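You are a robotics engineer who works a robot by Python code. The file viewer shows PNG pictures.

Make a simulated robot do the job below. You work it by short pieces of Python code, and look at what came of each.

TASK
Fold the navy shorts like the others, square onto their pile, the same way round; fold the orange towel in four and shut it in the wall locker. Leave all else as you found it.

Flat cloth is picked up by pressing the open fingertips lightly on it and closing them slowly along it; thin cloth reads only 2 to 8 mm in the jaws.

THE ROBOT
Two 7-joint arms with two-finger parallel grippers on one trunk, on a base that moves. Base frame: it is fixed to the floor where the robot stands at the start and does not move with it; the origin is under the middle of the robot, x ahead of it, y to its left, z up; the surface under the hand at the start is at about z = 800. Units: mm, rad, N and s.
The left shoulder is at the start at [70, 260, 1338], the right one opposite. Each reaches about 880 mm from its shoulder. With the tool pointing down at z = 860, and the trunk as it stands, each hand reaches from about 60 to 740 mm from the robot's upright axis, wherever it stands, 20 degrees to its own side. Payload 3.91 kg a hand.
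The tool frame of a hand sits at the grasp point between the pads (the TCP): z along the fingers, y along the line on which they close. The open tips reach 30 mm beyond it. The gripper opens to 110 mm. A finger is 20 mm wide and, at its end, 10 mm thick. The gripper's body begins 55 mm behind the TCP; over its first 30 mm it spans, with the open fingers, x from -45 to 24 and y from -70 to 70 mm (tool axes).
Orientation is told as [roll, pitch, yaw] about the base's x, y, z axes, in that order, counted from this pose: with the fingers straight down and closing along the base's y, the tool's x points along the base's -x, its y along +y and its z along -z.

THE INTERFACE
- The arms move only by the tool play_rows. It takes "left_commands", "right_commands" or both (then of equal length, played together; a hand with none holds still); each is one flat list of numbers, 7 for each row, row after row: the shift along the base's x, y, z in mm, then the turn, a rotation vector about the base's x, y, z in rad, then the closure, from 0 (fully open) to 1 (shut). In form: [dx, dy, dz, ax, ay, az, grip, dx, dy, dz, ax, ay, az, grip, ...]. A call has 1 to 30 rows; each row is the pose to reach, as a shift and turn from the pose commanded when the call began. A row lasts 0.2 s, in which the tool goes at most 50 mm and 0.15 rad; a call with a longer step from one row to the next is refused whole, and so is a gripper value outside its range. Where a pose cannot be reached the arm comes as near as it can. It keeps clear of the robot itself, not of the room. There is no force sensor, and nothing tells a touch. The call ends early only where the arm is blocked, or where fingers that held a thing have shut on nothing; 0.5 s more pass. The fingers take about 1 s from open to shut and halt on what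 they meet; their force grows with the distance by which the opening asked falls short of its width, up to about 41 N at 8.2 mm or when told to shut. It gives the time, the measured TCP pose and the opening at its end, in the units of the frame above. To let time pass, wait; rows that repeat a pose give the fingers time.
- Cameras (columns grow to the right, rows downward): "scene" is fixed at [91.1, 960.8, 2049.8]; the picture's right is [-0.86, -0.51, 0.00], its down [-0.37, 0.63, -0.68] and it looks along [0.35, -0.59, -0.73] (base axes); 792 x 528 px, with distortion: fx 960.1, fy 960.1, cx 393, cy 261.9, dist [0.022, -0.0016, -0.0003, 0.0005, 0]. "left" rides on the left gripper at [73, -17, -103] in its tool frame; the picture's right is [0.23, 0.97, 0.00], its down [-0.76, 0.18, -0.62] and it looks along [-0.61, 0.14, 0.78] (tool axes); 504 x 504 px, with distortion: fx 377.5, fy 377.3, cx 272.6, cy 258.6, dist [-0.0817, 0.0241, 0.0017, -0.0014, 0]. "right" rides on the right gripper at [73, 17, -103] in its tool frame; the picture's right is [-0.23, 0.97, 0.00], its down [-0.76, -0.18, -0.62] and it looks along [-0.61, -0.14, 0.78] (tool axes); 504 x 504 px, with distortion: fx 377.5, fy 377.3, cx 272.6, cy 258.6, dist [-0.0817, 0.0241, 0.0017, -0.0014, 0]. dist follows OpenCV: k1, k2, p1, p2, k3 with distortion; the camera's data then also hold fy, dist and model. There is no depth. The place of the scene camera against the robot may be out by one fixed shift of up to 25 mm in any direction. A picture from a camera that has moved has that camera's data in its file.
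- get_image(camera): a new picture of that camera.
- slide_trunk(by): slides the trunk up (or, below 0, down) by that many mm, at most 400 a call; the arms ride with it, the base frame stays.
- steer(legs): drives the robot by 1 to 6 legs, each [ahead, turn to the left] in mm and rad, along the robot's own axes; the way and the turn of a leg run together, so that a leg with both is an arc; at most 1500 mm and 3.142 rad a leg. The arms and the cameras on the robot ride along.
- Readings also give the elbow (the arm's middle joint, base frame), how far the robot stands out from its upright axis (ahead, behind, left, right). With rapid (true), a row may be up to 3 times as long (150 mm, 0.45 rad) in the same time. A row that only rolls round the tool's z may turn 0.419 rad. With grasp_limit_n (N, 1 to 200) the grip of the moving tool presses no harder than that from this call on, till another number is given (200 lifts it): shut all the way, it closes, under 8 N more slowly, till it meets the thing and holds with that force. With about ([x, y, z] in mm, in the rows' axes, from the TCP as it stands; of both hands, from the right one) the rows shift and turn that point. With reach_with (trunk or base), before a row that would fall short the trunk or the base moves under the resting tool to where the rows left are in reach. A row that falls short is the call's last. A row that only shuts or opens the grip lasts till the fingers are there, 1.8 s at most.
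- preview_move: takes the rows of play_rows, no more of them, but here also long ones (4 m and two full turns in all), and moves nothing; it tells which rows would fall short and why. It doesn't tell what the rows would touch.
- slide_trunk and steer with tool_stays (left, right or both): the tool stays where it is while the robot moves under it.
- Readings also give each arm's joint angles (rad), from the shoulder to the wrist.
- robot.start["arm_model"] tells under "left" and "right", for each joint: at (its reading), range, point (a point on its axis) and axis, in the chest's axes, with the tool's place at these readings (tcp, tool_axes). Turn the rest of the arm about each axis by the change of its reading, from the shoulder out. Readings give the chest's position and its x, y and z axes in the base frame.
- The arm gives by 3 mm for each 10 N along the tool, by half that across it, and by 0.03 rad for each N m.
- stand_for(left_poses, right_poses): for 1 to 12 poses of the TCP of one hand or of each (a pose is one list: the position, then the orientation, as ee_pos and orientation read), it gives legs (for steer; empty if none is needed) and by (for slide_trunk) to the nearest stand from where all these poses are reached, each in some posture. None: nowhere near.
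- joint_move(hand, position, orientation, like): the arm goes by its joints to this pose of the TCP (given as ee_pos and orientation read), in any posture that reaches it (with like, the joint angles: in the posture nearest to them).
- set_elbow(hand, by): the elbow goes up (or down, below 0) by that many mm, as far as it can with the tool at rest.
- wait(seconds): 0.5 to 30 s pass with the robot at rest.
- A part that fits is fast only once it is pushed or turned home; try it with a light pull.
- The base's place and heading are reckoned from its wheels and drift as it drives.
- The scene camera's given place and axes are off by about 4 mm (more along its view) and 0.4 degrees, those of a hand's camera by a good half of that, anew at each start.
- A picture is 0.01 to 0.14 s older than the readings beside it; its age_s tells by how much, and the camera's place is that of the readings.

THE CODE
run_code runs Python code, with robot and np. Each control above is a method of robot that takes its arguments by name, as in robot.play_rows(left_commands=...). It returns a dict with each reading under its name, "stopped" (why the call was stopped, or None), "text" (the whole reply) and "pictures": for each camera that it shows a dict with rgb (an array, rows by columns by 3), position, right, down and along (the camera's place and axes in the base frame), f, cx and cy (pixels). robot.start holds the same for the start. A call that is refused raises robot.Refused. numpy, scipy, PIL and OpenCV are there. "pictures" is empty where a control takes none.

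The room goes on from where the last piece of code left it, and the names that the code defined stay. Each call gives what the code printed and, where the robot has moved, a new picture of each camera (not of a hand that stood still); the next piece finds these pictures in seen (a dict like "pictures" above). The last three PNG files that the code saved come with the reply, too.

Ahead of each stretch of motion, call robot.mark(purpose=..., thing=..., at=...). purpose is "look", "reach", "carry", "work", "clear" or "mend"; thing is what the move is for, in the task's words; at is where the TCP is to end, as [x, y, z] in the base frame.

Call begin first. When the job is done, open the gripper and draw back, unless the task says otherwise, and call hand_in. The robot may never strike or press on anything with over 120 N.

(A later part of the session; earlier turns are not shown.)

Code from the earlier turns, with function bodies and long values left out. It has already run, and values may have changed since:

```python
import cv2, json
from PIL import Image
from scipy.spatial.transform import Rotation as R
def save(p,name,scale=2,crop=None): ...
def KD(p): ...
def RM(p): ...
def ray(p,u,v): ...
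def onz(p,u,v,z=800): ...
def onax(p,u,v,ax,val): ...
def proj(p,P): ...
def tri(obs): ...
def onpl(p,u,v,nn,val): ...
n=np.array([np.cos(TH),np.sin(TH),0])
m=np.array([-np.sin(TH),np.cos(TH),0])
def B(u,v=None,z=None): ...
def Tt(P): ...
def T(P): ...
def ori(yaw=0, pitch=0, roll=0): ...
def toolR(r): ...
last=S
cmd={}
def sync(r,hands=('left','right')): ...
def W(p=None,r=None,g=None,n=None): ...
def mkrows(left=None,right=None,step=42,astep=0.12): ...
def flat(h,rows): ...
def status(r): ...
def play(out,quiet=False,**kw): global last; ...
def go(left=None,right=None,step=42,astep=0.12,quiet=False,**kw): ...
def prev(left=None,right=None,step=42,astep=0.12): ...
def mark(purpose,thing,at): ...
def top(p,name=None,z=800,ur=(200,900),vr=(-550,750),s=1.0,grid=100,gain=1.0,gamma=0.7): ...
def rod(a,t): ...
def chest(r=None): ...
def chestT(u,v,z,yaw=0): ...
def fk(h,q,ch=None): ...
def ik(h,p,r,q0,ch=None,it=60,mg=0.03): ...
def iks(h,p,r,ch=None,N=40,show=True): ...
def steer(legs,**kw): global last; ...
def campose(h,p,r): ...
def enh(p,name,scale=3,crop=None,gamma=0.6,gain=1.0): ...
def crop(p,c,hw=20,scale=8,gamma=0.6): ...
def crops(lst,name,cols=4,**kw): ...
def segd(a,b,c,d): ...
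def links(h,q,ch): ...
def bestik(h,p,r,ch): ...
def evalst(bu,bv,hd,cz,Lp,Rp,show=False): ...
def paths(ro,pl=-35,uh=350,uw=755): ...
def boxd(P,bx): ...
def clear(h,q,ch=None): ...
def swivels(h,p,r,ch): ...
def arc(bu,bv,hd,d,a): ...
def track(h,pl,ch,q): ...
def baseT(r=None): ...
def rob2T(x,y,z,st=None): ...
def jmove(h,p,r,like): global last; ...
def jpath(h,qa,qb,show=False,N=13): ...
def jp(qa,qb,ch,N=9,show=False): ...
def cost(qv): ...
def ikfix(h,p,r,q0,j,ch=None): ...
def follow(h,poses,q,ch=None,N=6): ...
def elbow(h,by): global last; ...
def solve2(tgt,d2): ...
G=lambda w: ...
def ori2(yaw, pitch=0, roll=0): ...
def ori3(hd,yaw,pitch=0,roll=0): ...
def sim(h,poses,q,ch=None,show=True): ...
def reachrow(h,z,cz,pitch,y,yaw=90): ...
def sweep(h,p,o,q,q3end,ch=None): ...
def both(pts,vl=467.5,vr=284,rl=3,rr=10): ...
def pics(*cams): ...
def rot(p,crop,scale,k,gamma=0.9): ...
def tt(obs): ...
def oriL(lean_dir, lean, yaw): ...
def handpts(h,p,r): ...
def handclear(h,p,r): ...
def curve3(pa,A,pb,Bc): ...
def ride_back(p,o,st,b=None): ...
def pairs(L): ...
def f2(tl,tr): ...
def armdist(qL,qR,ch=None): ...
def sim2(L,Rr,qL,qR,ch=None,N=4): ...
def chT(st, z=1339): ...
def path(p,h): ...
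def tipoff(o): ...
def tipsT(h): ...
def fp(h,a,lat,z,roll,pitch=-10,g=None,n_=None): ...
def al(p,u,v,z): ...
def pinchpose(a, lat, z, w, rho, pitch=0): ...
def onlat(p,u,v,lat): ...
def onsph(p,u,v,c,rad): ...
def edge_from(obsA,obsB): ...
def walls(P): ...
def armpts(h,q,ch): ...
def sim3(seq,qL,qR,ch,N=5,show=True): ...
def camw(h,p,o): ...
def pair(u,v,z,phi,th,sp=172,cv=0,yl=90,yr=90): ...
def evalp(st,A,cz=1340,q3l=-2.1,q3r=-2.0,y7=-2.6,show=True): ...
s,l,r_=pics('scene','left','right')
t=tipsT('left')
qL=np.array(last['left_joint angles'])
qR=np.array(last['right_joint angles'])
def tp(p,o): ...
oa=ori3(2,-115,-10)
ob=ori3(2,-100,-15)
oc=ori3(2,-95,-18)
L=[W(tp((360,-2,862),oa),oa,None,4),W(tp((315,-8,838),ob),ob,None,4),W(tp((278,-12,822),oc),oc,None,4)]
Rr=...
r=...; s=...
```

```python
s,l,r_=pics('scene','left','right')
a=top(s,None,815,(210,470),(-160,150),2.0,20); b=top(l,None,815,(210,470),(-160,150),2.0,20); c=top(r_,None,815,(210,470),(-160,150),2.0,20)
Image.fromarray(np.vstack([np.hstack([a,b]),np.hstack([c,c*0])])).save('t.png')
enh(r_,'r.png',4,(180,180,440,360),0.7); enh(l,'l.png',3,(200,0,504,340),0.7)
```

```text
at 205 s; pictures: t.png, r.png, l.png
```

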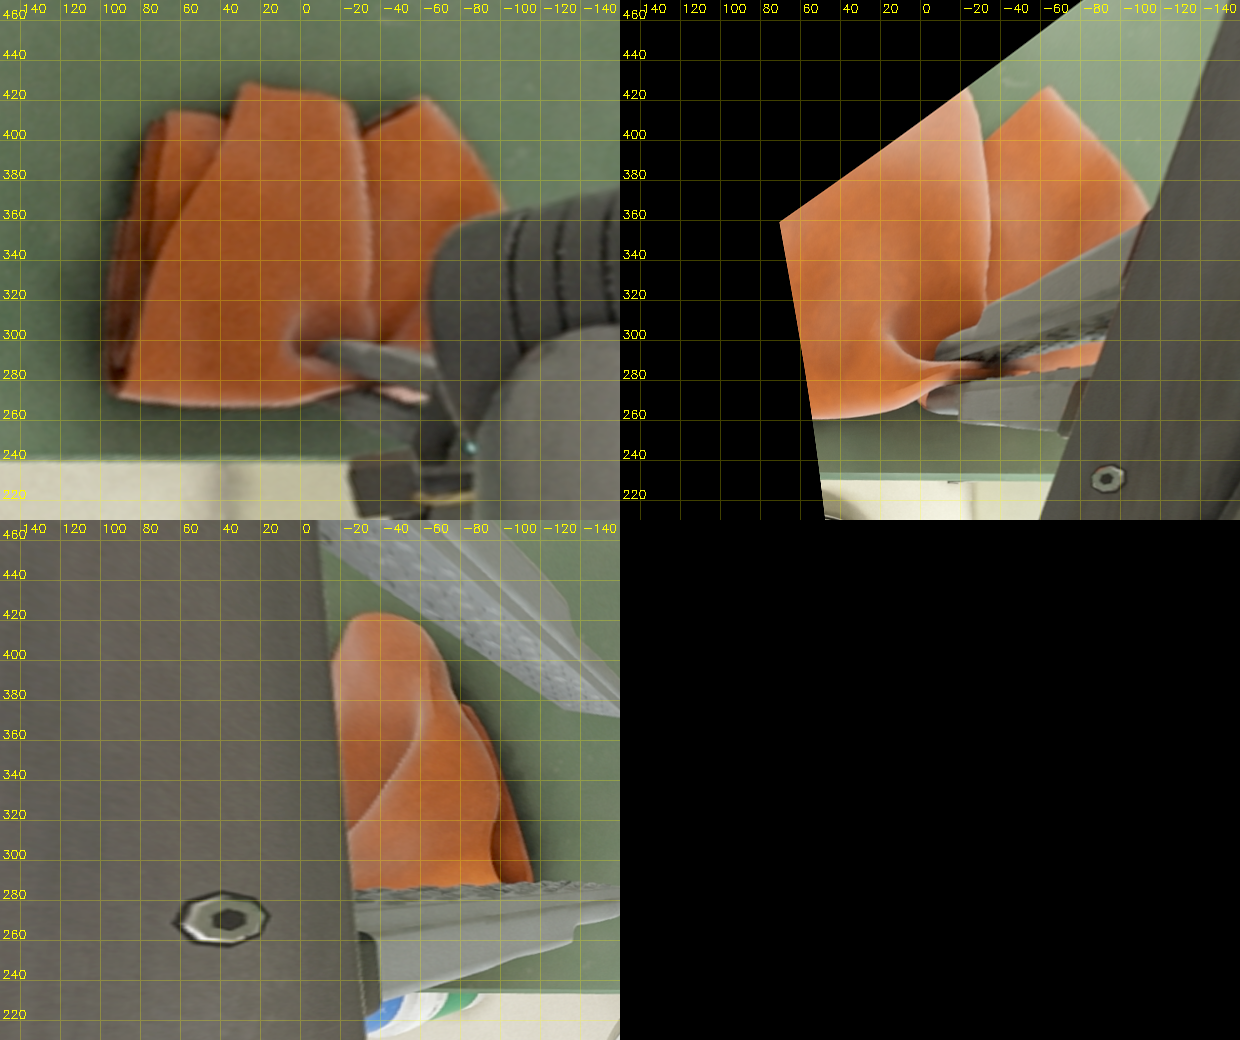

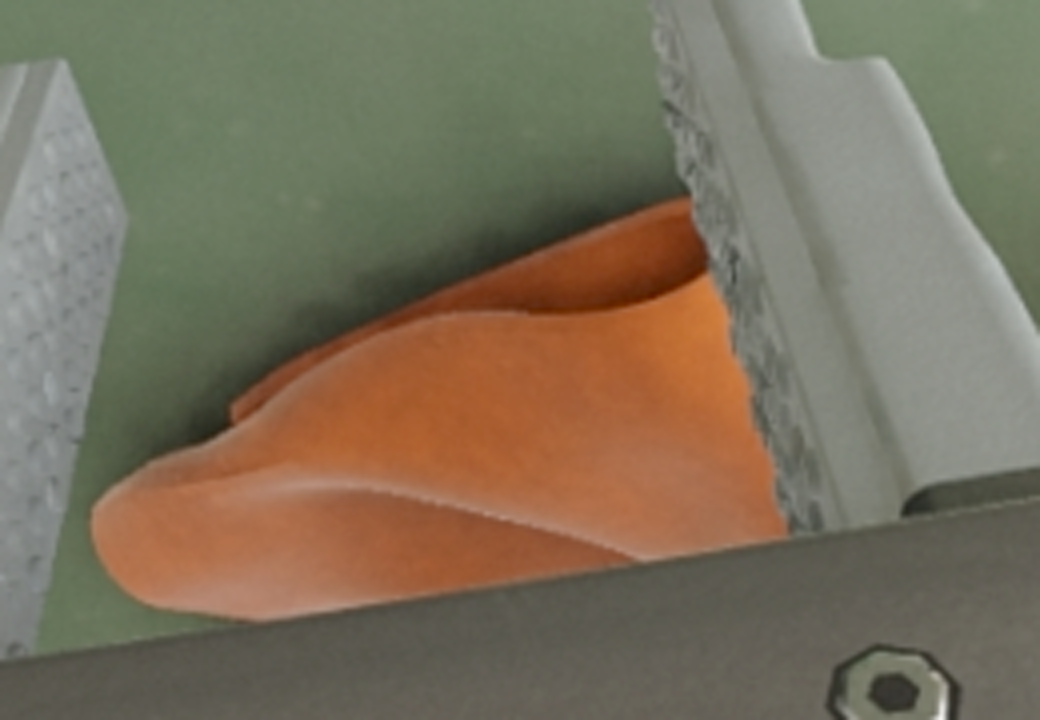

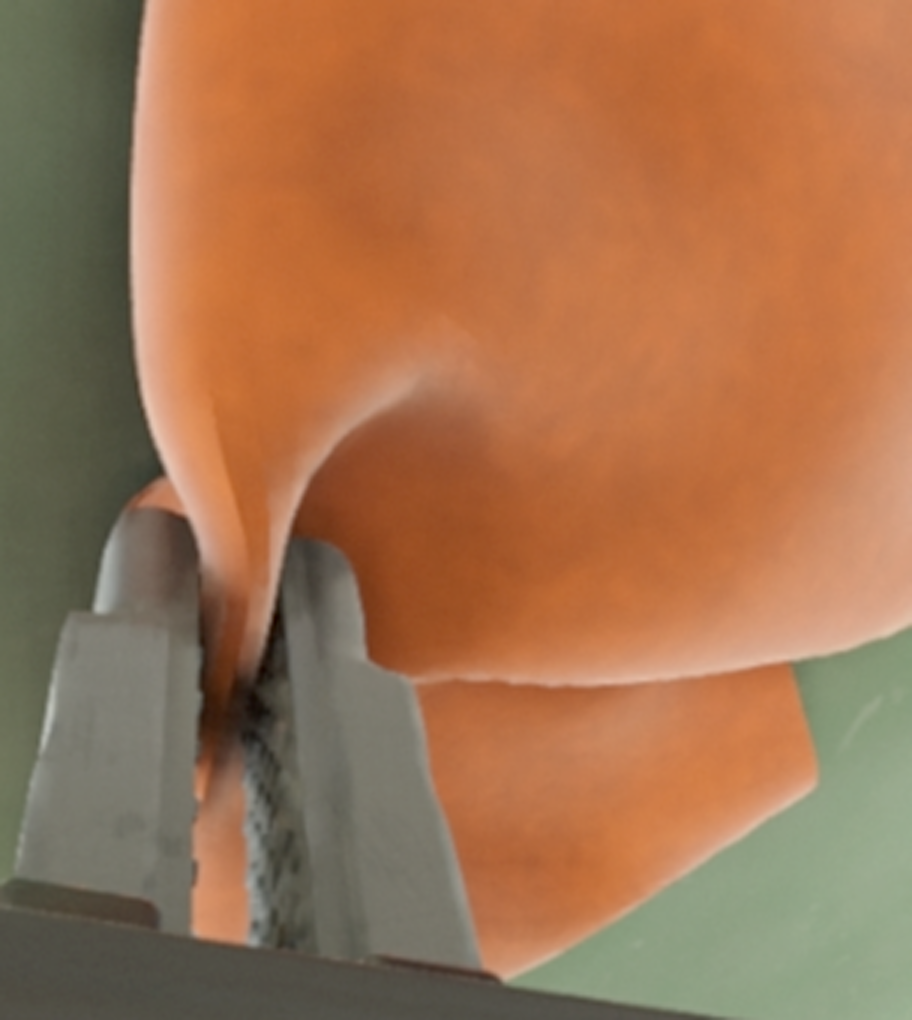

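```python
qL=np.array(last['left_joint angles']); qR=np.array(last['right_joint angles'])
def oV(yaw,side,th=0,hd=0):
    # side>0: fingers point left (wrist to the right); th>0: fingers point ahead
    return ori3(hd,yaw,-th,side)
G0=np.array([400,55,975.])
def handpair(G0,tau,th,V=30,dl=84,dz=0):
    # tau: tilt with the left wing downhill; right tips dl to the right along the edge
    oL=oV(-90,-tau,th); Rm=toolR(oL); ex=np.array([Rm[:,0]@n,Rm[:,0]@m,Rm[2,0]]); ez=np.array([Rm[:,2]@n,Rm[:,2]@m,Rm[2,2]])
    oR=oV(90,V-tau,th)
    return (tp(G0,oL),oL),(tp(G0-dl*ex+dz*ez,oR),oR)
A0=[(tp(G0,oV(-90,0,8)),oV(-90,0,8)),(tp(G0+[0,-170,20],oV(90,48,8)),oV(90,48,8))]
A1=[A0[0],(tp(G0+[0,-62,-40],oV(90,57,8)),oV(90,57,8))]
seq=[A0,A1,handpair(G0,0,8),handpair(G0+[0,10,10],45,8),handpair(G0+[40,30,-50],15,10),handpair(np.array([330,20,820]),0,20)]
_=sim3(seq,qL,qR,chT(baseT()))
for V in (30,22,15):
    seq=[A0,handpair(G0,0,8,V),handpair(G0+[0,10,10],45,8,V)]
    r=prev([W(*a[0]) for a in seq],[W(*a[1]) for a in seq])
```

```text
L [ 396.   55. 1005.] [ 1.58  0.02 -1.85  1.55 -1.28 -0.12  1.49] e 0 [ 318.  276. 1334.] wall 237 door 406
 R [ 397. -137. 1015.] [ 1.43  0.88 -1.9   1.85 -0.42  0.19  0.92] e 0 [ 232. -500. 1291.] wall 527 arms 184
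 L [ 396.   55. 1005.] [ 1.58  0.02 -1.85  1.55 -1.28 -0.12  1.49] e 0 [ 318.  276. 1334.] wall 237 door 406
 R [398. -32. 951.] [ 1.2   0.64 -1.86  1.66 -0.2   0.18  0.87] e 0 [ 265. -428. 1215.] wall 457 arms 102
 L [ 396.   55. 1005.] [ 1.58  0.02 -1.85  1.55 -1.28 -0.12  1.49] e 0 [ 318.  276. 1334.] wall 237 door 406
 R [ 396.  -44. 1001.] [ 1.52  0.53 -1.92  1.86 -0.68 -0.13  1.24] e 0 [ 308. -389. 1312.] wall 412 arms 97
 L [ 397.   86. 1006.] [ 1.3   0.56 -1.66  1.75 -0.63  0.03  0.97] e 0 [ 254.  472. 1246.] wall 191 door 222
 R [ 388.   13. 1073.] [ 1.83 -0.16 -2.01  1.53 -1.38  0.17  1.7 ] e 0 [ 317. -133. 1420.] wall 280 arms 92
 L [435.  93. 954.] [ 1.43  0.26 -1.82  1.52 -0.96 -0.18  1.14] e 0 [ 304.  367. 1279.] wall 180 door 236
 R [431.  -4. 975.] [ 1.58  0.23 -2.01  1.62 -0.85 -0.14  1.39] e 0 [ 338. -279. 1329.] wall 291 arms 96
 L [320.  20. 848.] [ 1.22 -0.1  -2.    1.53 -1.17 -0.69  1.6 ] e 0 [ 287.  231. 1197.] wall 214 door 336
 R [321. -79. 844.] [ 1.17  0.59 -2.16  1.88 -0.13 -0.54  0.74] e 0 [ 265. -415. 1196.] wall 373 arms 98
20 rows; every row is in reach
18 rows; every row is in reach
19 rows; every row is in reach
at 205 s; pictures: scene
```

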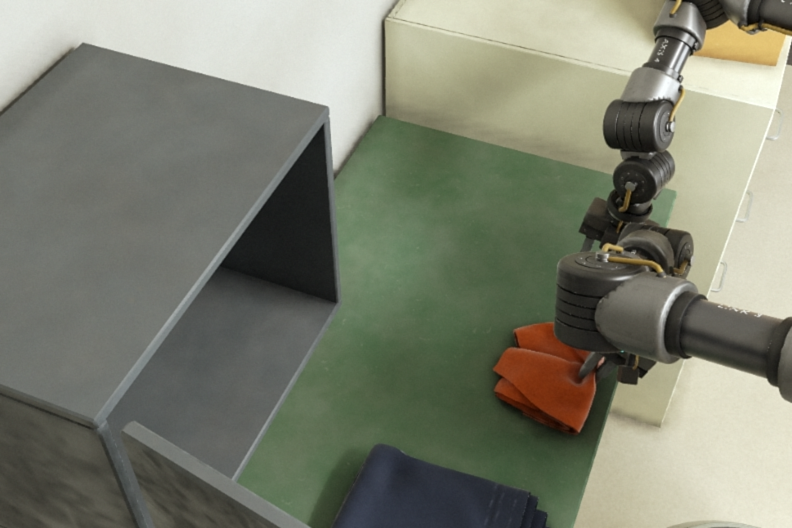

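```python
for V,dl in ((0,40),(0,90),(0,110),(8,84)):
    seq=[A0,handpair(G0,0,8,V,dl)]
    print(V,dl,end=': '); r=prev([W(*a[0]) for a in seq],[W(*a[1]) for a in seq])
```

```text
0 40: 14 rows; right hand would fall short: row 14 (row 14: the arm would meet the other arm; short by 26.0 mm and 0.105 rad; another posture of the arm reaches the last pose; with reach_with the robot looks for a place from which the rows are in reach)
0 90: 14 rows; every row is in reach
0 110: 14 rows; every row is in reach
8 84: 13 rows; every row is in reach
at 205 s; pictures: scene
```

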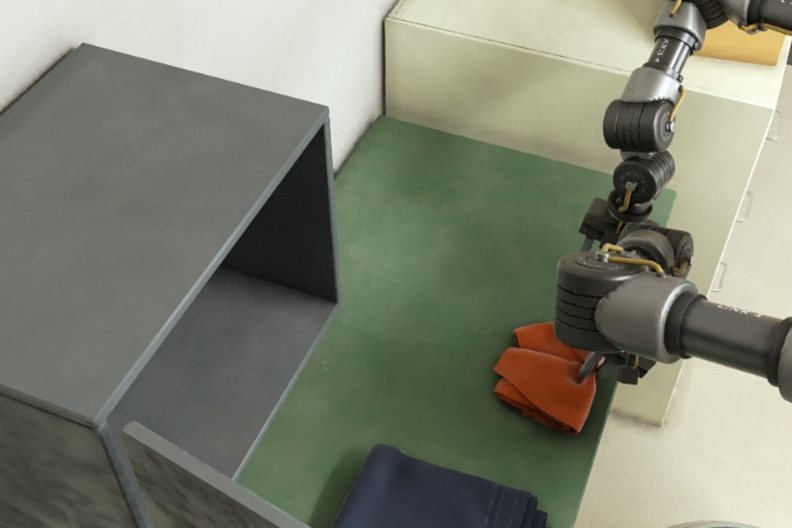

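```python
oM=oV(-92,0,12)
L=[W(tp((320,0,885),oM),oM,None,5),W(*A0[0],None,7)]
oRm=oV(90,22,8)
Rr=[W(tp((345,-185,920),oRm),oRm,G(60),5),W(tp(G0+[0,-185,10],oV(90,45,8)),oV(90,45,8),G(66),7)]
r=prev(L,Rr)
if 'every row' in r['text']:
    mark('mend','orange towel',A0[0][0])
    r=go(L,Rr)
```

```text
12 rows; every row is in reach
left tcp [ 395.2   55.7 1004.9] ypr [-90.    0.2   8. ] w 8.4 elbow [ 310.4  271.  1345. ] q [1.607, -0.003, -1.908, 1.52, -1.227, -0.087, 1.482]
right tcp [ 396.2 -148.9 1006.6] ypr [ 98.1 -44.4 -11.4] w 66.0 elbow [ 224.6 -496.7 1297. ] q [1.438, 0.88, -1.92, 1.817, -0.447, 0.19, 0.897]
t 207.9 base [-125.5, 0.6, 0.188] chest z 1341.8 stopped None
at 208 s; pictures: scene, right, left
```

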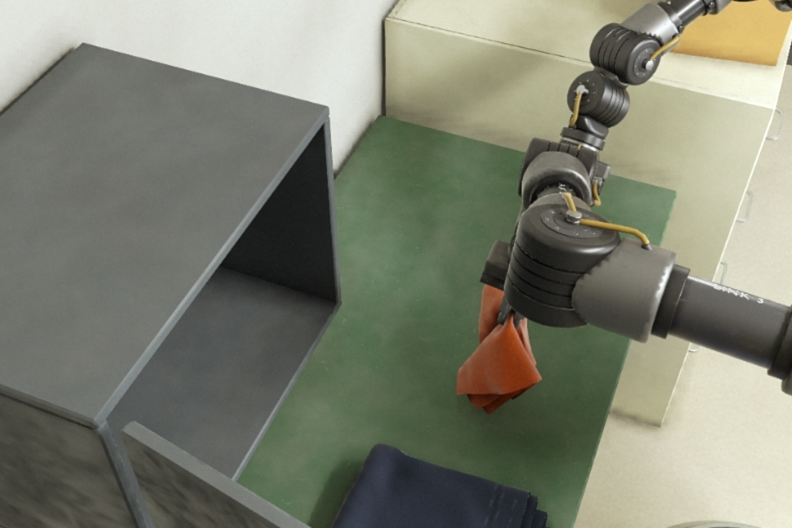

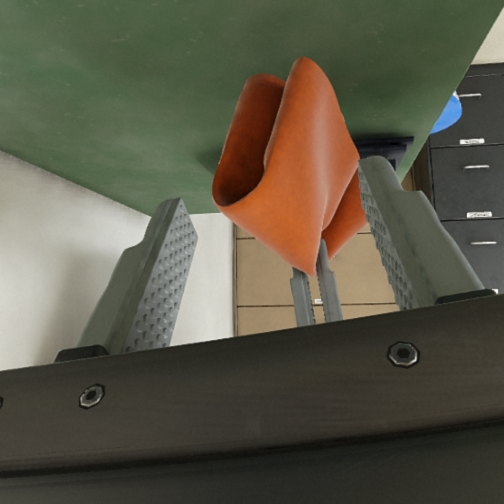

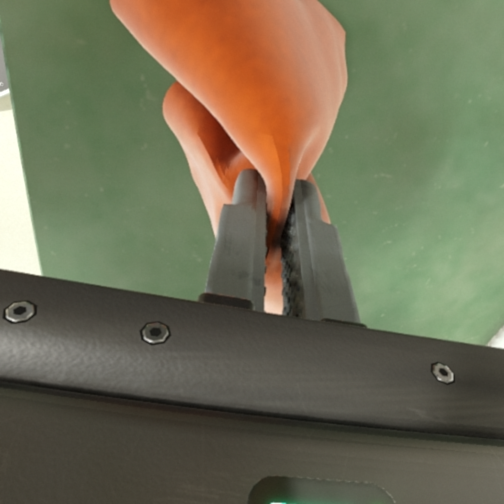

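```python
s,l,r_=pics('scene','left','right')
enh(r_,'r.png',4,(170,40,410,330),0.7); enh(s,'s.png',7,(440,270,570,425),0.7)
t=tipsT('left'); print(t,'proj in right',proj(r_,B(t)[None]),'scene',proj(s,B(t)[None]))
top_=t+[-4,0,30]
for uv in ((214,200),(218,208),(240,222),(303,58),(255,75),(264,170)): print(uv,[ (np.array(x)+[-4,0,30]).tolist() if x!='miss' else x for x in onsph(r_,*uv,top_,112)],onsph(r_,*uv,t,155))
print(tt([(s,483,285),(r_,216,205)]))
```

```text
[399.37912407  55.77022873 975.19365379] proj in right [[306.27503528 240.34544353]] scene [[514.11140988 323.0136862 ]]
(214, 200) [[59.0, -78.0, -20.0], [83.0, -5.0, -41.0]] [[35.0, -151.0, -0.0], [112.0, 85.0, -65.0]]
(218, 208) [[53.0, -86.0, -12.0], [85.0, 13.0, -37.0]] [[33.0, -151.0, 4.0], [110.0, 93.0, -58.0]]
(240, 222) [[34.0, -101.0, 1.0], [73.0, 54.0, -31.0]] [[21.0, -153.0, 12.0], [89.0, 119.0, -44.0]]
(303, 58) ['miss', [-9.0, -95.0, -110.0]] [[-11.0, -126.0, -89.0], [-5.0, -36.0, -151.0]]
(255, 75) ['miss', [25.0, -92.0, -104.0]] [[17.0, -133.0, -77.0], [39.0, -23.0, -148.0]]
(264, 170) [[21.0, -87.0, -37.0], [39.0, 15.0, -72.0]] [[9.0, -154.0, -13.0], [55.0, 102.0, -103.0]]
([464.4, -11.0, 956.9], [4.0, 4.0])
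at 211 s; pictures: r.png, s.png
```

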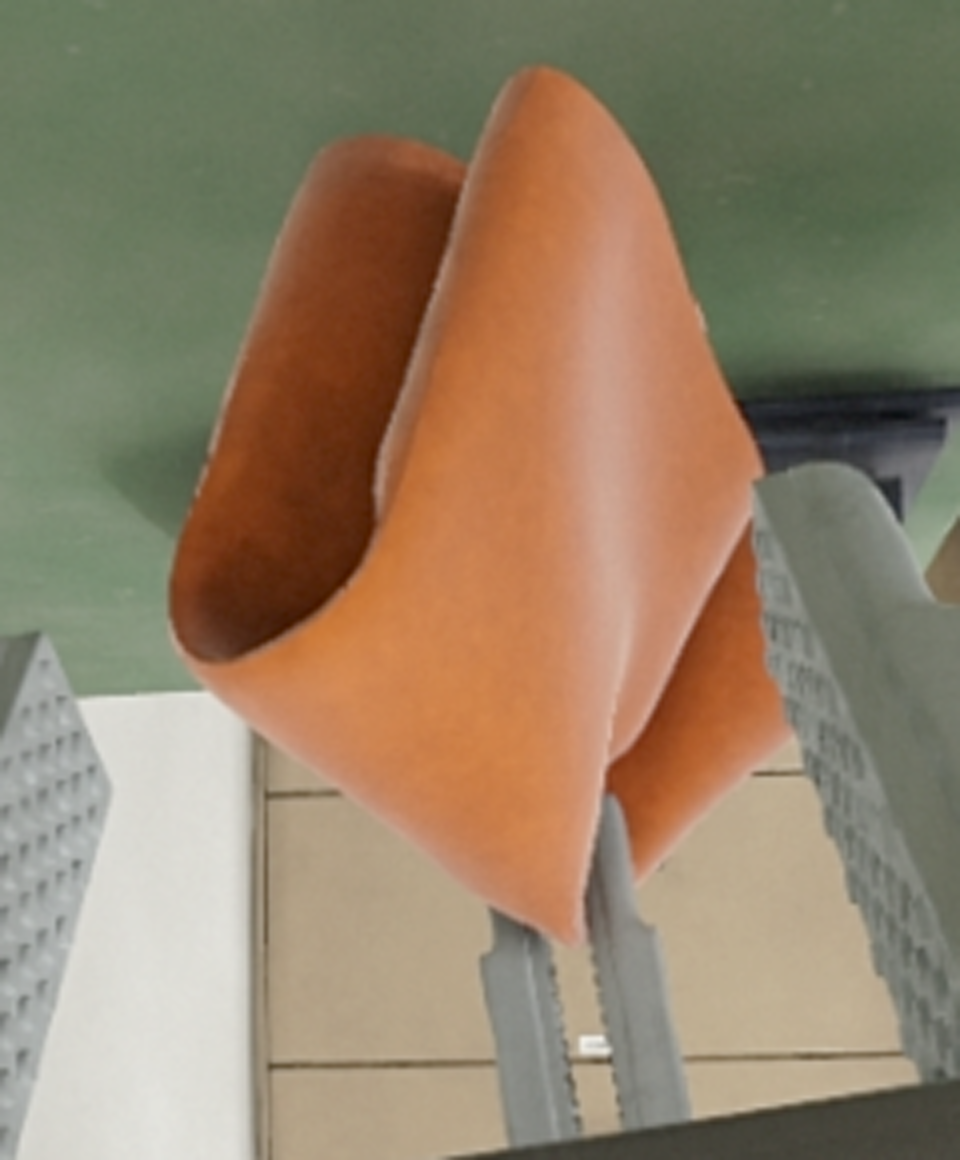

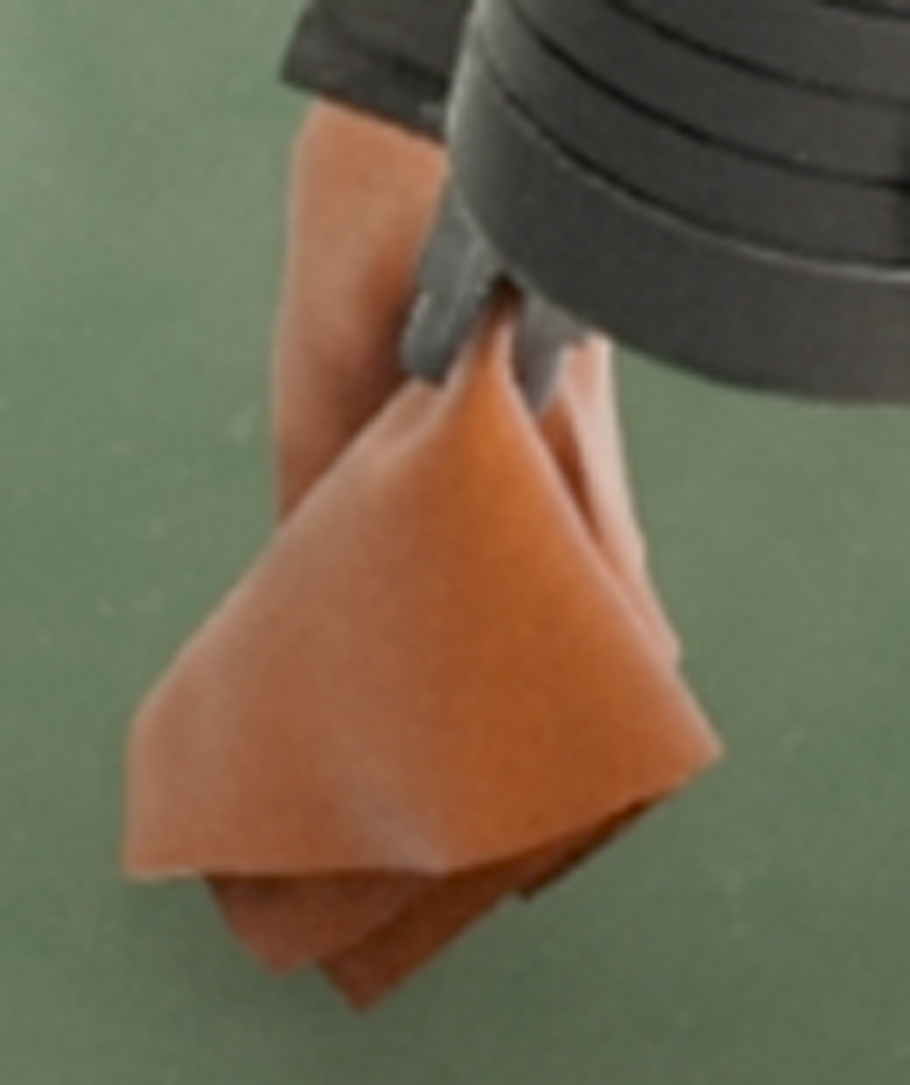

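```python
apex=t+np.array([57,-80,-15.])
e_=np.array([61,-80,-45.]); e_/=np.linalg.norm(e_); N_=np.array([0.8,0.61,0]); N_-=e_*(N_@e_); N_/=np.linalg.norm(N_); d_=np.cross(N_,e_)
print(e_,d_,N_)
oG=ori3(37,90,0,46)
Rm=toolR(oG); ax=[np.array([a@n,a@m,a[2]]) for a in Rm.T]; print(np.round(ax,2))
tg=apex+36*d_-28*e_; print(tg-t,tg)
seq=[(tp(tg-72*ax[2],oG),oG),(tp(tg,oG),oG)]
qR=np.array(last['right_joint angles']); sim('right',seq,qR)
r=prev(None,[W(*x) for x in seq])
if 'every row' in r['text']:
    mark('reach','orange towel',seq[1][0])
    r=go(None,[W(*seq[0])])
    r_=pics('right')[0]
    im=np.array(r_['rgb']).copy()
    for k in np.linspace(-80,10,10):
        p=proj(r_,B(tg+k*ax[2])[None])[0]; cv2.circle(im,(int(p[0]),int(p[1])),2,(0,255,255),-1)
    p=proj(r_,B(apex)[None])[0]; cv2.circle(im,(int(p[0]),int(p[1])),3,(0,0,255),-1)
    Image.fromarray(im).resize((1008,1008)).save('r.png')
```

```text
[ 0.55349436 -0.72589424 -0.40831551] [-0.24757911  0.32469392 -0.91284087] [ 7.95203485e-01  6.06342657e-01 -9.14241216e-18]
[[ 0.42 -0.55 -0.72]
 [-0.8  -0.6   0.  ]
 [-0.43  0.57 -0.69]]
[ 32.58931006 -47.98598041 -36.42943692] [431.96843413   7.78424832 938.76421687]
   r [ 476.  -51. 1010.] [ 1.54  0.17 -2.24  0.84 -0.64  1.17  0.48] 0 elbow [ 331. -258. 1310.] (330, 720)
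   r [445.  -9. 960.] [ 1.44  0.14 -2.17  0.89 -0.62  1.02  0.51] 0 elbow [ 327. -246. 1276.] (328, 696)
8 rows; every row is in reach
left tcp [ 394.8   54.9 1004.8] ypr [-90.1   0.3   8. ] w 8.4 elbow [ 310.4  271.  1345. ] q [1.606, -0.002, -1.908, 1.522, -1.227, -0.089, 1.484]
right tcp [ 475.1  -49.9 1010.6] ypr [127.4 -46.1  -0.4] w 66.0 elbow [ 331.  -259.5 1310. ] q [1.538, 0.171, -2.231, 0.852, -0.644, 1.159, 0.48]
t 212.8 base [-125.5, 0.6, 0.188] chest z 1341.8 stopped None
at 214 s; pictures: scene, right, r.png
```

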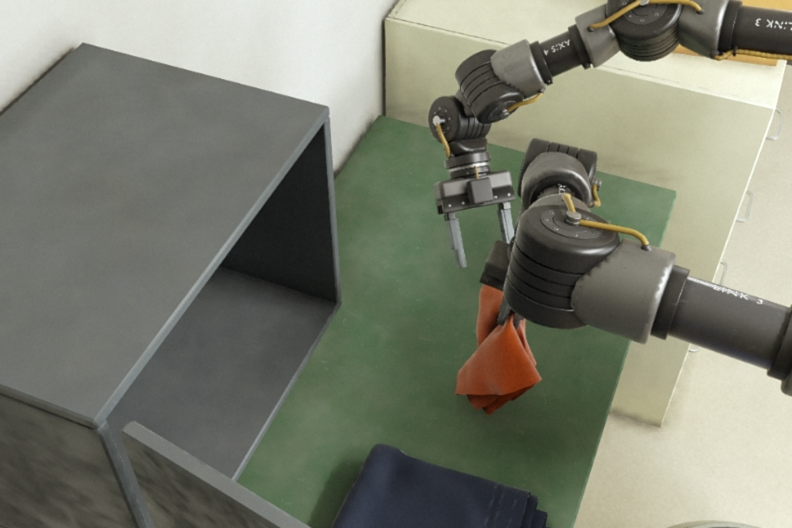

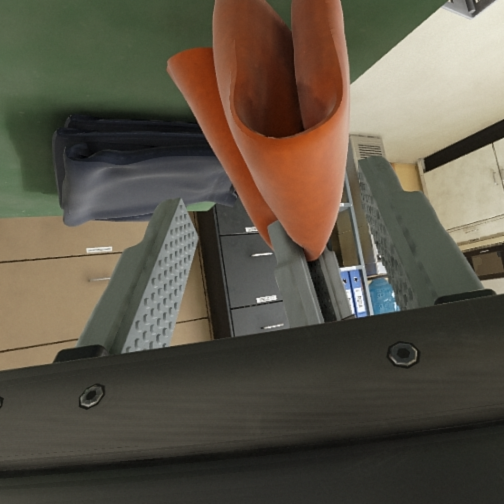

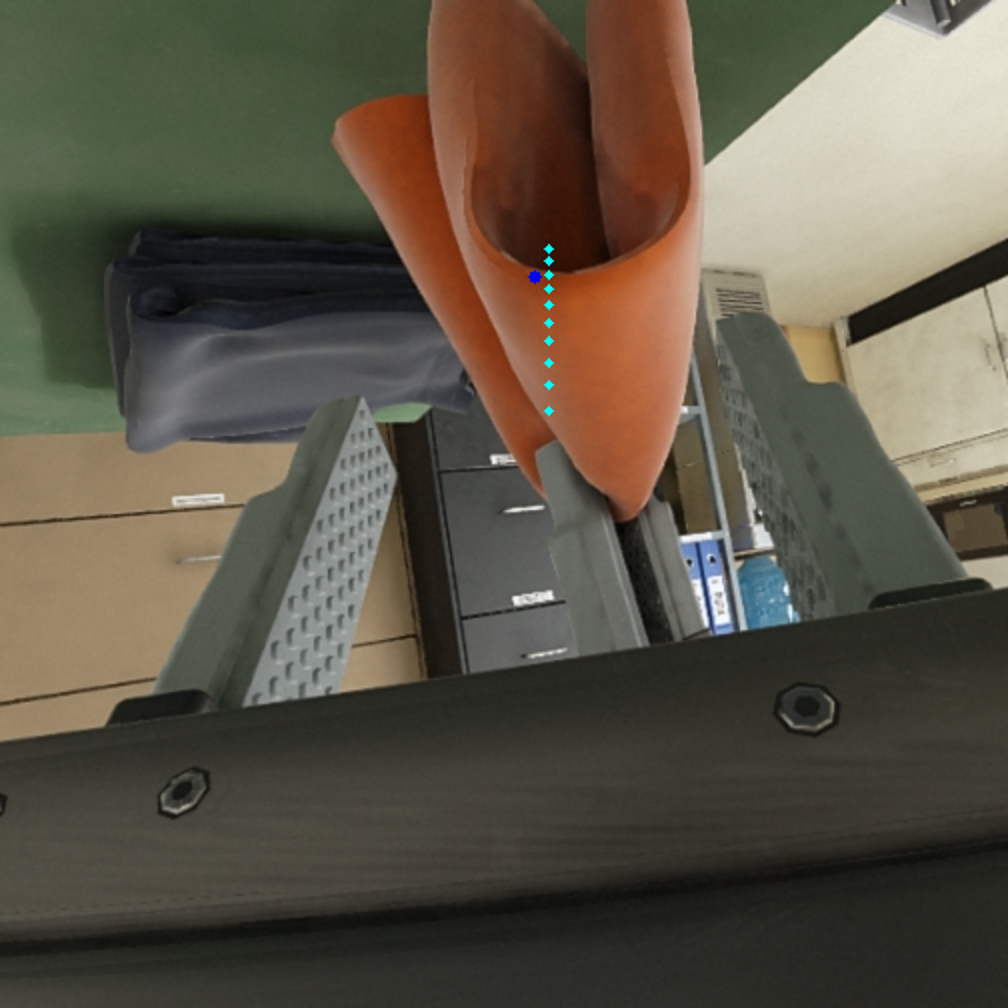

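```python
rB=r_
# earlier right picture is gone from r_, rebuild its ray from the stored estimate
print('cam',T(rB['position']),'dist to apex',np.linalg.norm(B(apex)-rB['position']))
def onp(p,u,v,P0_,Nn):
    o,d=ray(p,u,v); o=Tt(o); d=np.array([d@n,d@m,d[2]]); return o+d*((P0_-o)@Nn)/(d@Nn)
for uv in ((282,137),(234,105),(346,95),(214,40),(350,70)):
    X=onp(rB,*uv,apex,e_); print(uv,'N',round((X-apex)@N_,1),'d',round((X-apex)@d_,1))
print(tt([(s,483,285),(rB,250,132)]),tt([(s,495,289),(rB,300,133)]))
print([np.array(x) for x in onsph(rB,282,137,top_,112)],apex-top_)
```

```text
cam [ 537.  -158.1 1028.6] dist to apex 170.61969976127804
(282, 137) N -6.4 d -0.8
(234, 105) N 14.4 d 28.2
(346, 95) N -37.4 d 17.0
(214, 40) N 24.9 d 91.0
(350, 70) N -42.5 d 34.1
([465.4, -17.6, 954.3], [4.1, 4.1]) ([444.0, -19.9, 953.8], [7.1, 7.1])
[array([ 57., -86., -43.]), array([ -21.,   33., -105.])] [ 61. -80. -45.]
at 214 s; pictures: none, as the robot has not moved
```

```python
tg=apex+29*d_-27*e_-9*N_
Rr=[W(tp(tg-50*ax[2],oG),oG,G(88),3),W(tp(tg,oG),oG,None,4)]
r=prev(None,Rr)
if 'every row' in r['text']:
    mark('reach','orange towel',tp(tg,oG))
    r=go(None,Rr)
    rC=pics('right')[0]; enh(rC,'r.png',2,None,0.7)
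```

```text
7 rows; every row is in reach
left tcp [ 394.9   55.9 1004.7] ypr [-90.1   0.2   8. ] w 8.4 elbow [ 310.4  271.  1345. ] q [1.606, -0.002, -1.908, 1.522, -1.227, -0.089, 1.484]
right tcp [438.9 -16.  966.1] ypr [127.3 -46.1  -0.3] w 88.2 elbow [ 326.7 -260.9 1282. ] q [1.456, 0.178, -2.142, 0.963, -0.642, 0.977, 0.503]
t 219.0 base [-125.5, 0.6, 0.188] chest z 1341.8 stopped None
at 219 s; pictures: scene, right, r.png
```

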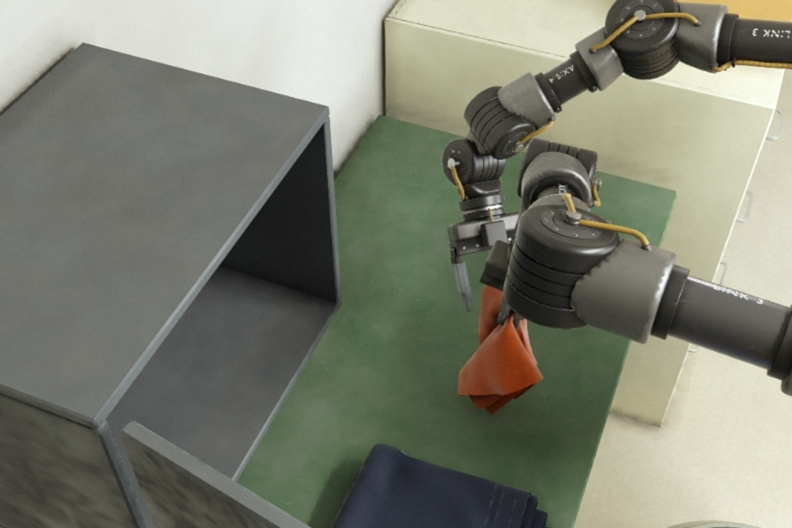

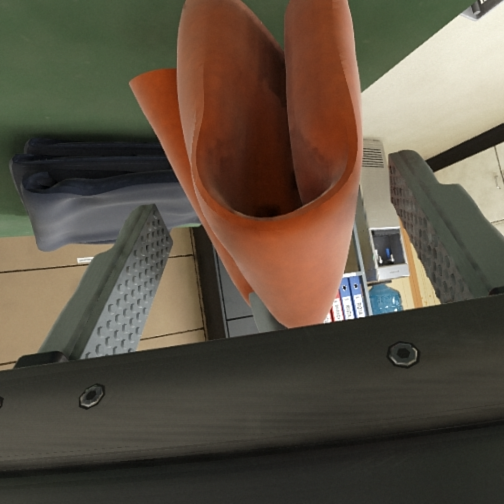

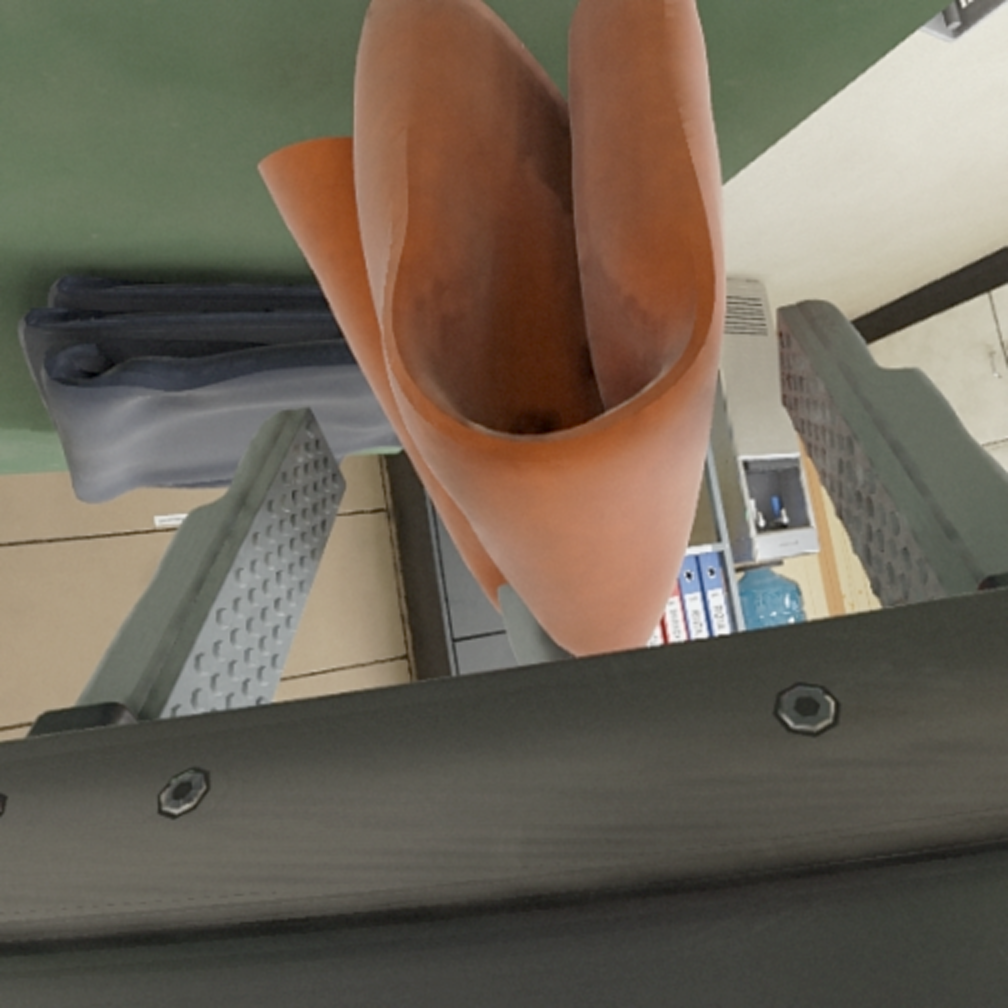

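```python
X,er=tri([(rB,282,137),(rC,268,217)]); X=Tt(X); print(X-apex,er)
tr=tipsT('right'); print('apex in tool axes from tips',[round((X-tr)@a,1) for a in ax],' e,d',(X-tr)@e_,(X-tr)@d_)
X2,er=tri([(rB,345,95),(rC,350,168)]); X2=Tt(X2); print('side',[round((X2-tr)@a,1) for a in ax],er)
X2,er=tri([(rB,235,105),(rC,197,165)]); X2=Tt(X2); print('side',[round((X2-tr)@a,1) for a in ax],er)
print('left tips',(tipsT('left')-tr)@e_,(tipsT('left')-tr)@d_,np.linalg.norm(tipsT('left')-tr))
```

```text
[-11.59347864   2.50939384  -2.5329899 ] [2.050217013706255, 2.0502170137061704]
apex in tool axes from tips [np.float64(11.8), np.float64(-1.2), np.float64(-30.0)]  e,d 22.118764633289075 -23.42705772941677
side [np.float64(28.9), np.float64(26.1), np.float64(-43.1)] [0.5097003030590502, 0.5097003030590601]
side [np.float64(24.7), np.float64(-23.0), np.float64(-7.3)] [0.8526528454311552, 0.852652845431118]
left tips -66.65806267771241 -2.7049733066958805 67.75841657298233
at 219 s; pictures: none, as the robot has not moved
```

```python
p=tp(tg+3*ax[2],oG)
mark('work','orange towel',p)
r=go(None,[W(p,oG,G(30),4),W(p,oG,1.0,3),W(n=1)])
rC2=pics('right')[0]; enh(rC2,'r.png',2,None,0.7)
```

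```text
left tcp [ 395.    55.9 1004.7] ypr [-90.    0.2   8. ] w 8.4 elbow [ 310.4  271.  1345. ] q [1.606, -0.002, -1.908, 1.522, -1.227, -0.089, 1.484]
right tcp [438.4 -14.2 964.3] ypr [127.3 -46.2  -0.5] w 10.0 elbow [ 326.9 -260.  1280. ] q [1.45, 0.178, -2.135, 0.965, -0.641, 0.969, 0.504]
t 222.1 base [-125.5, 0.6, 0.188] chest z 1341.8 stopped None
at 222 s; pictures: scene, right, r.png
```

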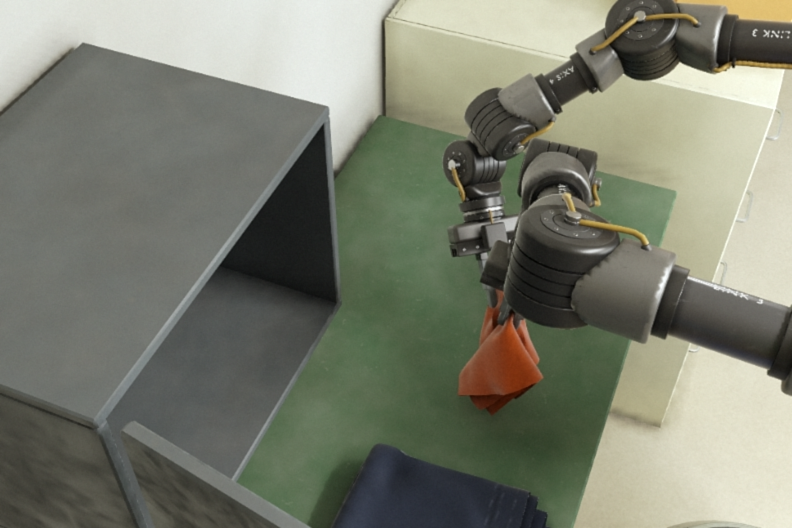

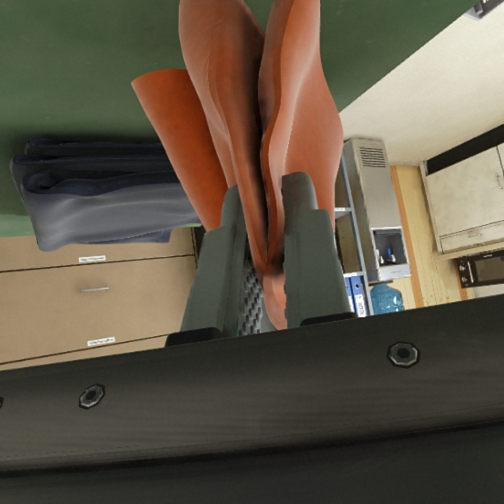

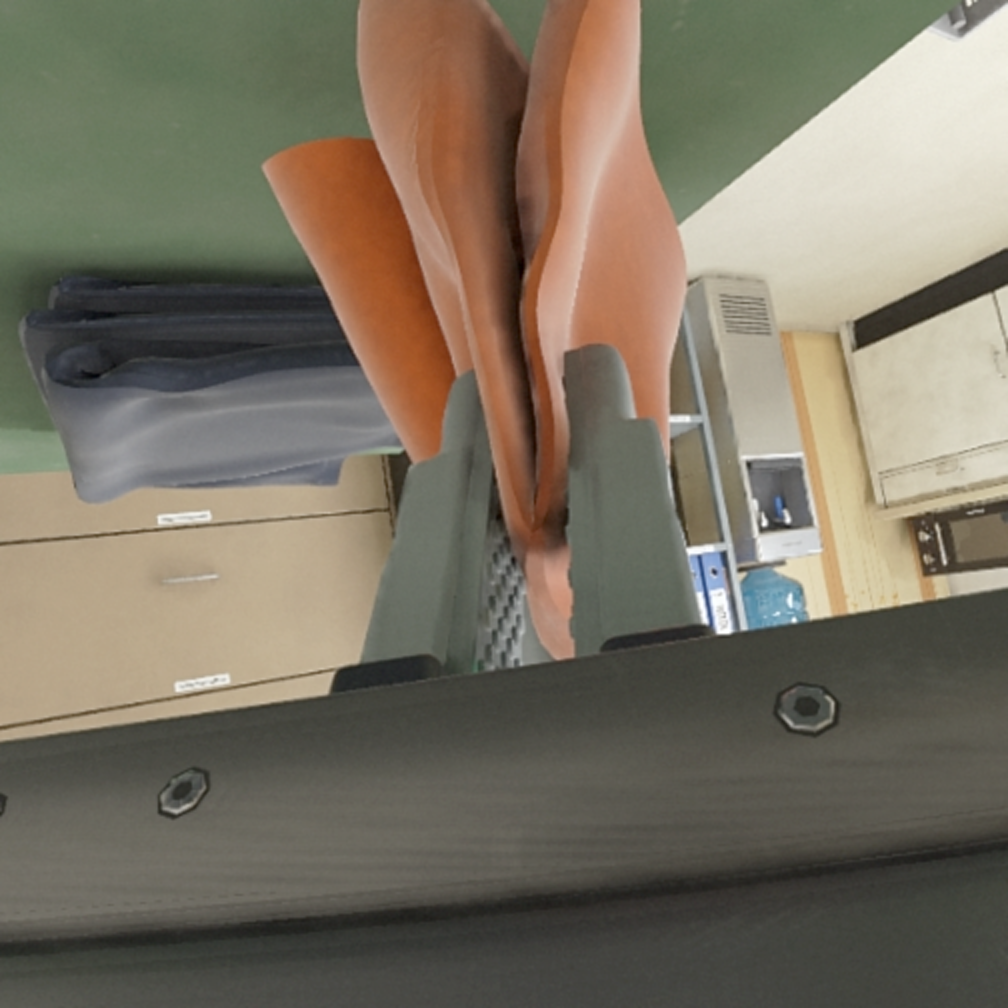

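```python
G0=tipsT('left').copy(); G0=np.array([400,55,975.])
def hp2(G0,tau,th,V=22,dl=79,dz=8,hd=0):
    oL=oV(-90,-tau,th,hd); Rm=toolR(oL); ex=np.array([Rm[:,0]@n,Rm[:,0]@m,Rm[2,0]]); ez=np.array([Rm[:,2]@n,Rm[:,2]@m,Rm[2,2]])
    oR=oV(90,V-tau,th,hd)
    return (tp(G0,oL),oL),(tp(G0-dl*ex+dz*ez,oR),oR)
K1=hp2(G0,0,6); 
tr=tipsT('right'); oRm=R.from_rotvec(0.5*(K1[1][1]*cmd['right'][1].inv()).as_rotvec())*cmd['right'][1]
tK=K1[1][0]+tipoff(K1[1][1]); c=G0+[0,0,27]; dm=(tr+tK)/2-c; dm*=(np.linalg.norm(tr-c)+np.linalg.norm(tK-c))/2/np.linalg.norm(dm)
print(np.linalg.norm(tr-c),np.linalg.norm(tK-c))
seq=[((tp(G0,oV(-90,0,7)),oV(-90,0,7)),(tp(c+dm,oRm),oRm)),K1,hp2(G0+[0,0,5],24,3),hp2(G0+[0,0,12],48,0)]
qL=np.array(last['left_joint angles']); qR=np.array(last['right_joint angles'])
_=sim3(seq,qL,qR,chT(baseT()))
L=[W(*a[0],None,4) for a in seq]; Rr=[W(*a[1],None,4) for a in seq]
r=prev(L,Rr)
```

```text
82.16068594608652 86.39232291586501
 L [ 396.   55. 1005.] [ 1.61  0.01 -1.9   1.54 -1.24 -0.07  1.49] e 0 [ 318.  272. 1344.] wall 237 door 410
 R [418. -29. 979.] [ 1.49  0.4  -1.93  1.5  -0.72  0.33  0.88] e 0 [ 323. -344. 1298.] wall 371 arms 90
 L [ 397.   55. 1005.] [ 1.61  0.01 -1.9   1.53 -1.24 -0.05  1.48] e 0 [ 318.  271. 1344.] wall 236 door 410
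 R [398. -35. 995.] [ 1.54  0.42 -1.91  1.8  -0.84 -0.13  1.34] e 0 [ 323. -350. 1320.] wall 383 arms 90
 L [ 399.   67. 1007.] [ 1.5   0.32 -1.78  1.67 -0.93 -0.02  1.27] e 0 [ 302.  388. 1306.] wall 195 door 298
 R [ 397.  -19. 1035.] [ 1.72  0.09 -1.96  1.63 -1.22  0.07  1.58] e 0 [ 338. -226. 1383.] wall 321 arms 89
 L [ 400.   77. 1007.] [ 1.31  0.53 -1.68  1.65 -0.62  0.19  1.04] e 0 [ 262.  459. 1248.] wall 171 door 233
 R [ 400.    9. 1067.] [ 1.83 -0.36 -2.24  1.2  -1.44  0.48  1.44] e 0 [ 293.  -67. 1408.] wall 232 arms 89
16 rows; every row is in reach
at 222 s; pictures: scene
```

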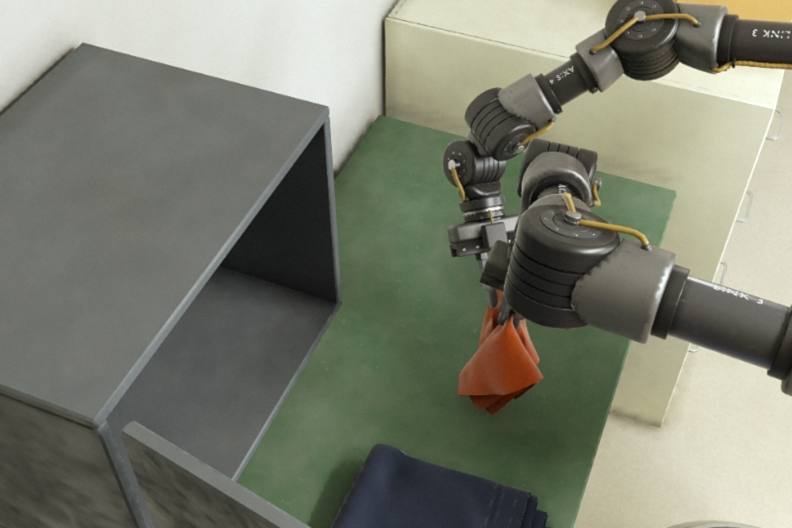

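```python
def hp2(G0,tau,th,V=22,dl=77,dz=8,hd=0):
    oL=oV(-90,-tau,th,hd); Rm=toolR(oL); ex=np.array([Rm[:,0]@n,Rm[:,0]@m,Rm[2,0]]); ez=np.array([Rm[:,2]@n,Rm[:,2]@m,Rm[2,2]])
    oR=oV(90,V-tau,th,hd)
    return (tp(G0,oL),oL),(tp(G0-dl*ex+dz*ez,oR),oR)
seq=[seq[0],hp2(G0,0,6),hp2(G0+[0,0,5],23,3),hp2(G0+[0,0,12],46,0)]
L=[W(*a[0],None,4) for a in seq]; Rr=[W(*a[1],None,4) for a in seq]
r=prev(L,Rr)
if 'every row' in r['text']:
    mark('mend','orange towel',seq[-1][0][0])
    r=go(L,Rr)
    s=pics('scene')[0]; enh(s,'s.png',6,(420,260,600,440),0.7)
```

```text
16 rows; every row is in reach
left tcp [ 398.8   77.  1008.1] ypr [-89.7 -45.9   0. ] w 8.4 elbow [ 260.2  453.2 1256. ] q [1.335, 0.499, -1.693, 1.627, -0.648, 0.182, 1.063]
right tcp [ 399.6   10.  1064.9] ypr [89.8 24.   0. ] w 9.6 elbow [ 286.9  -70.2 1415. ] q [1.843, -0.346, -2.272, 1.216, -1.358, 0.499, 1.463]
t 226.6 base [-125.5, 0.6, 0.188] chest z 1340.2 stopped None
at 227 s; pictures: scene, right, left, s.png
```

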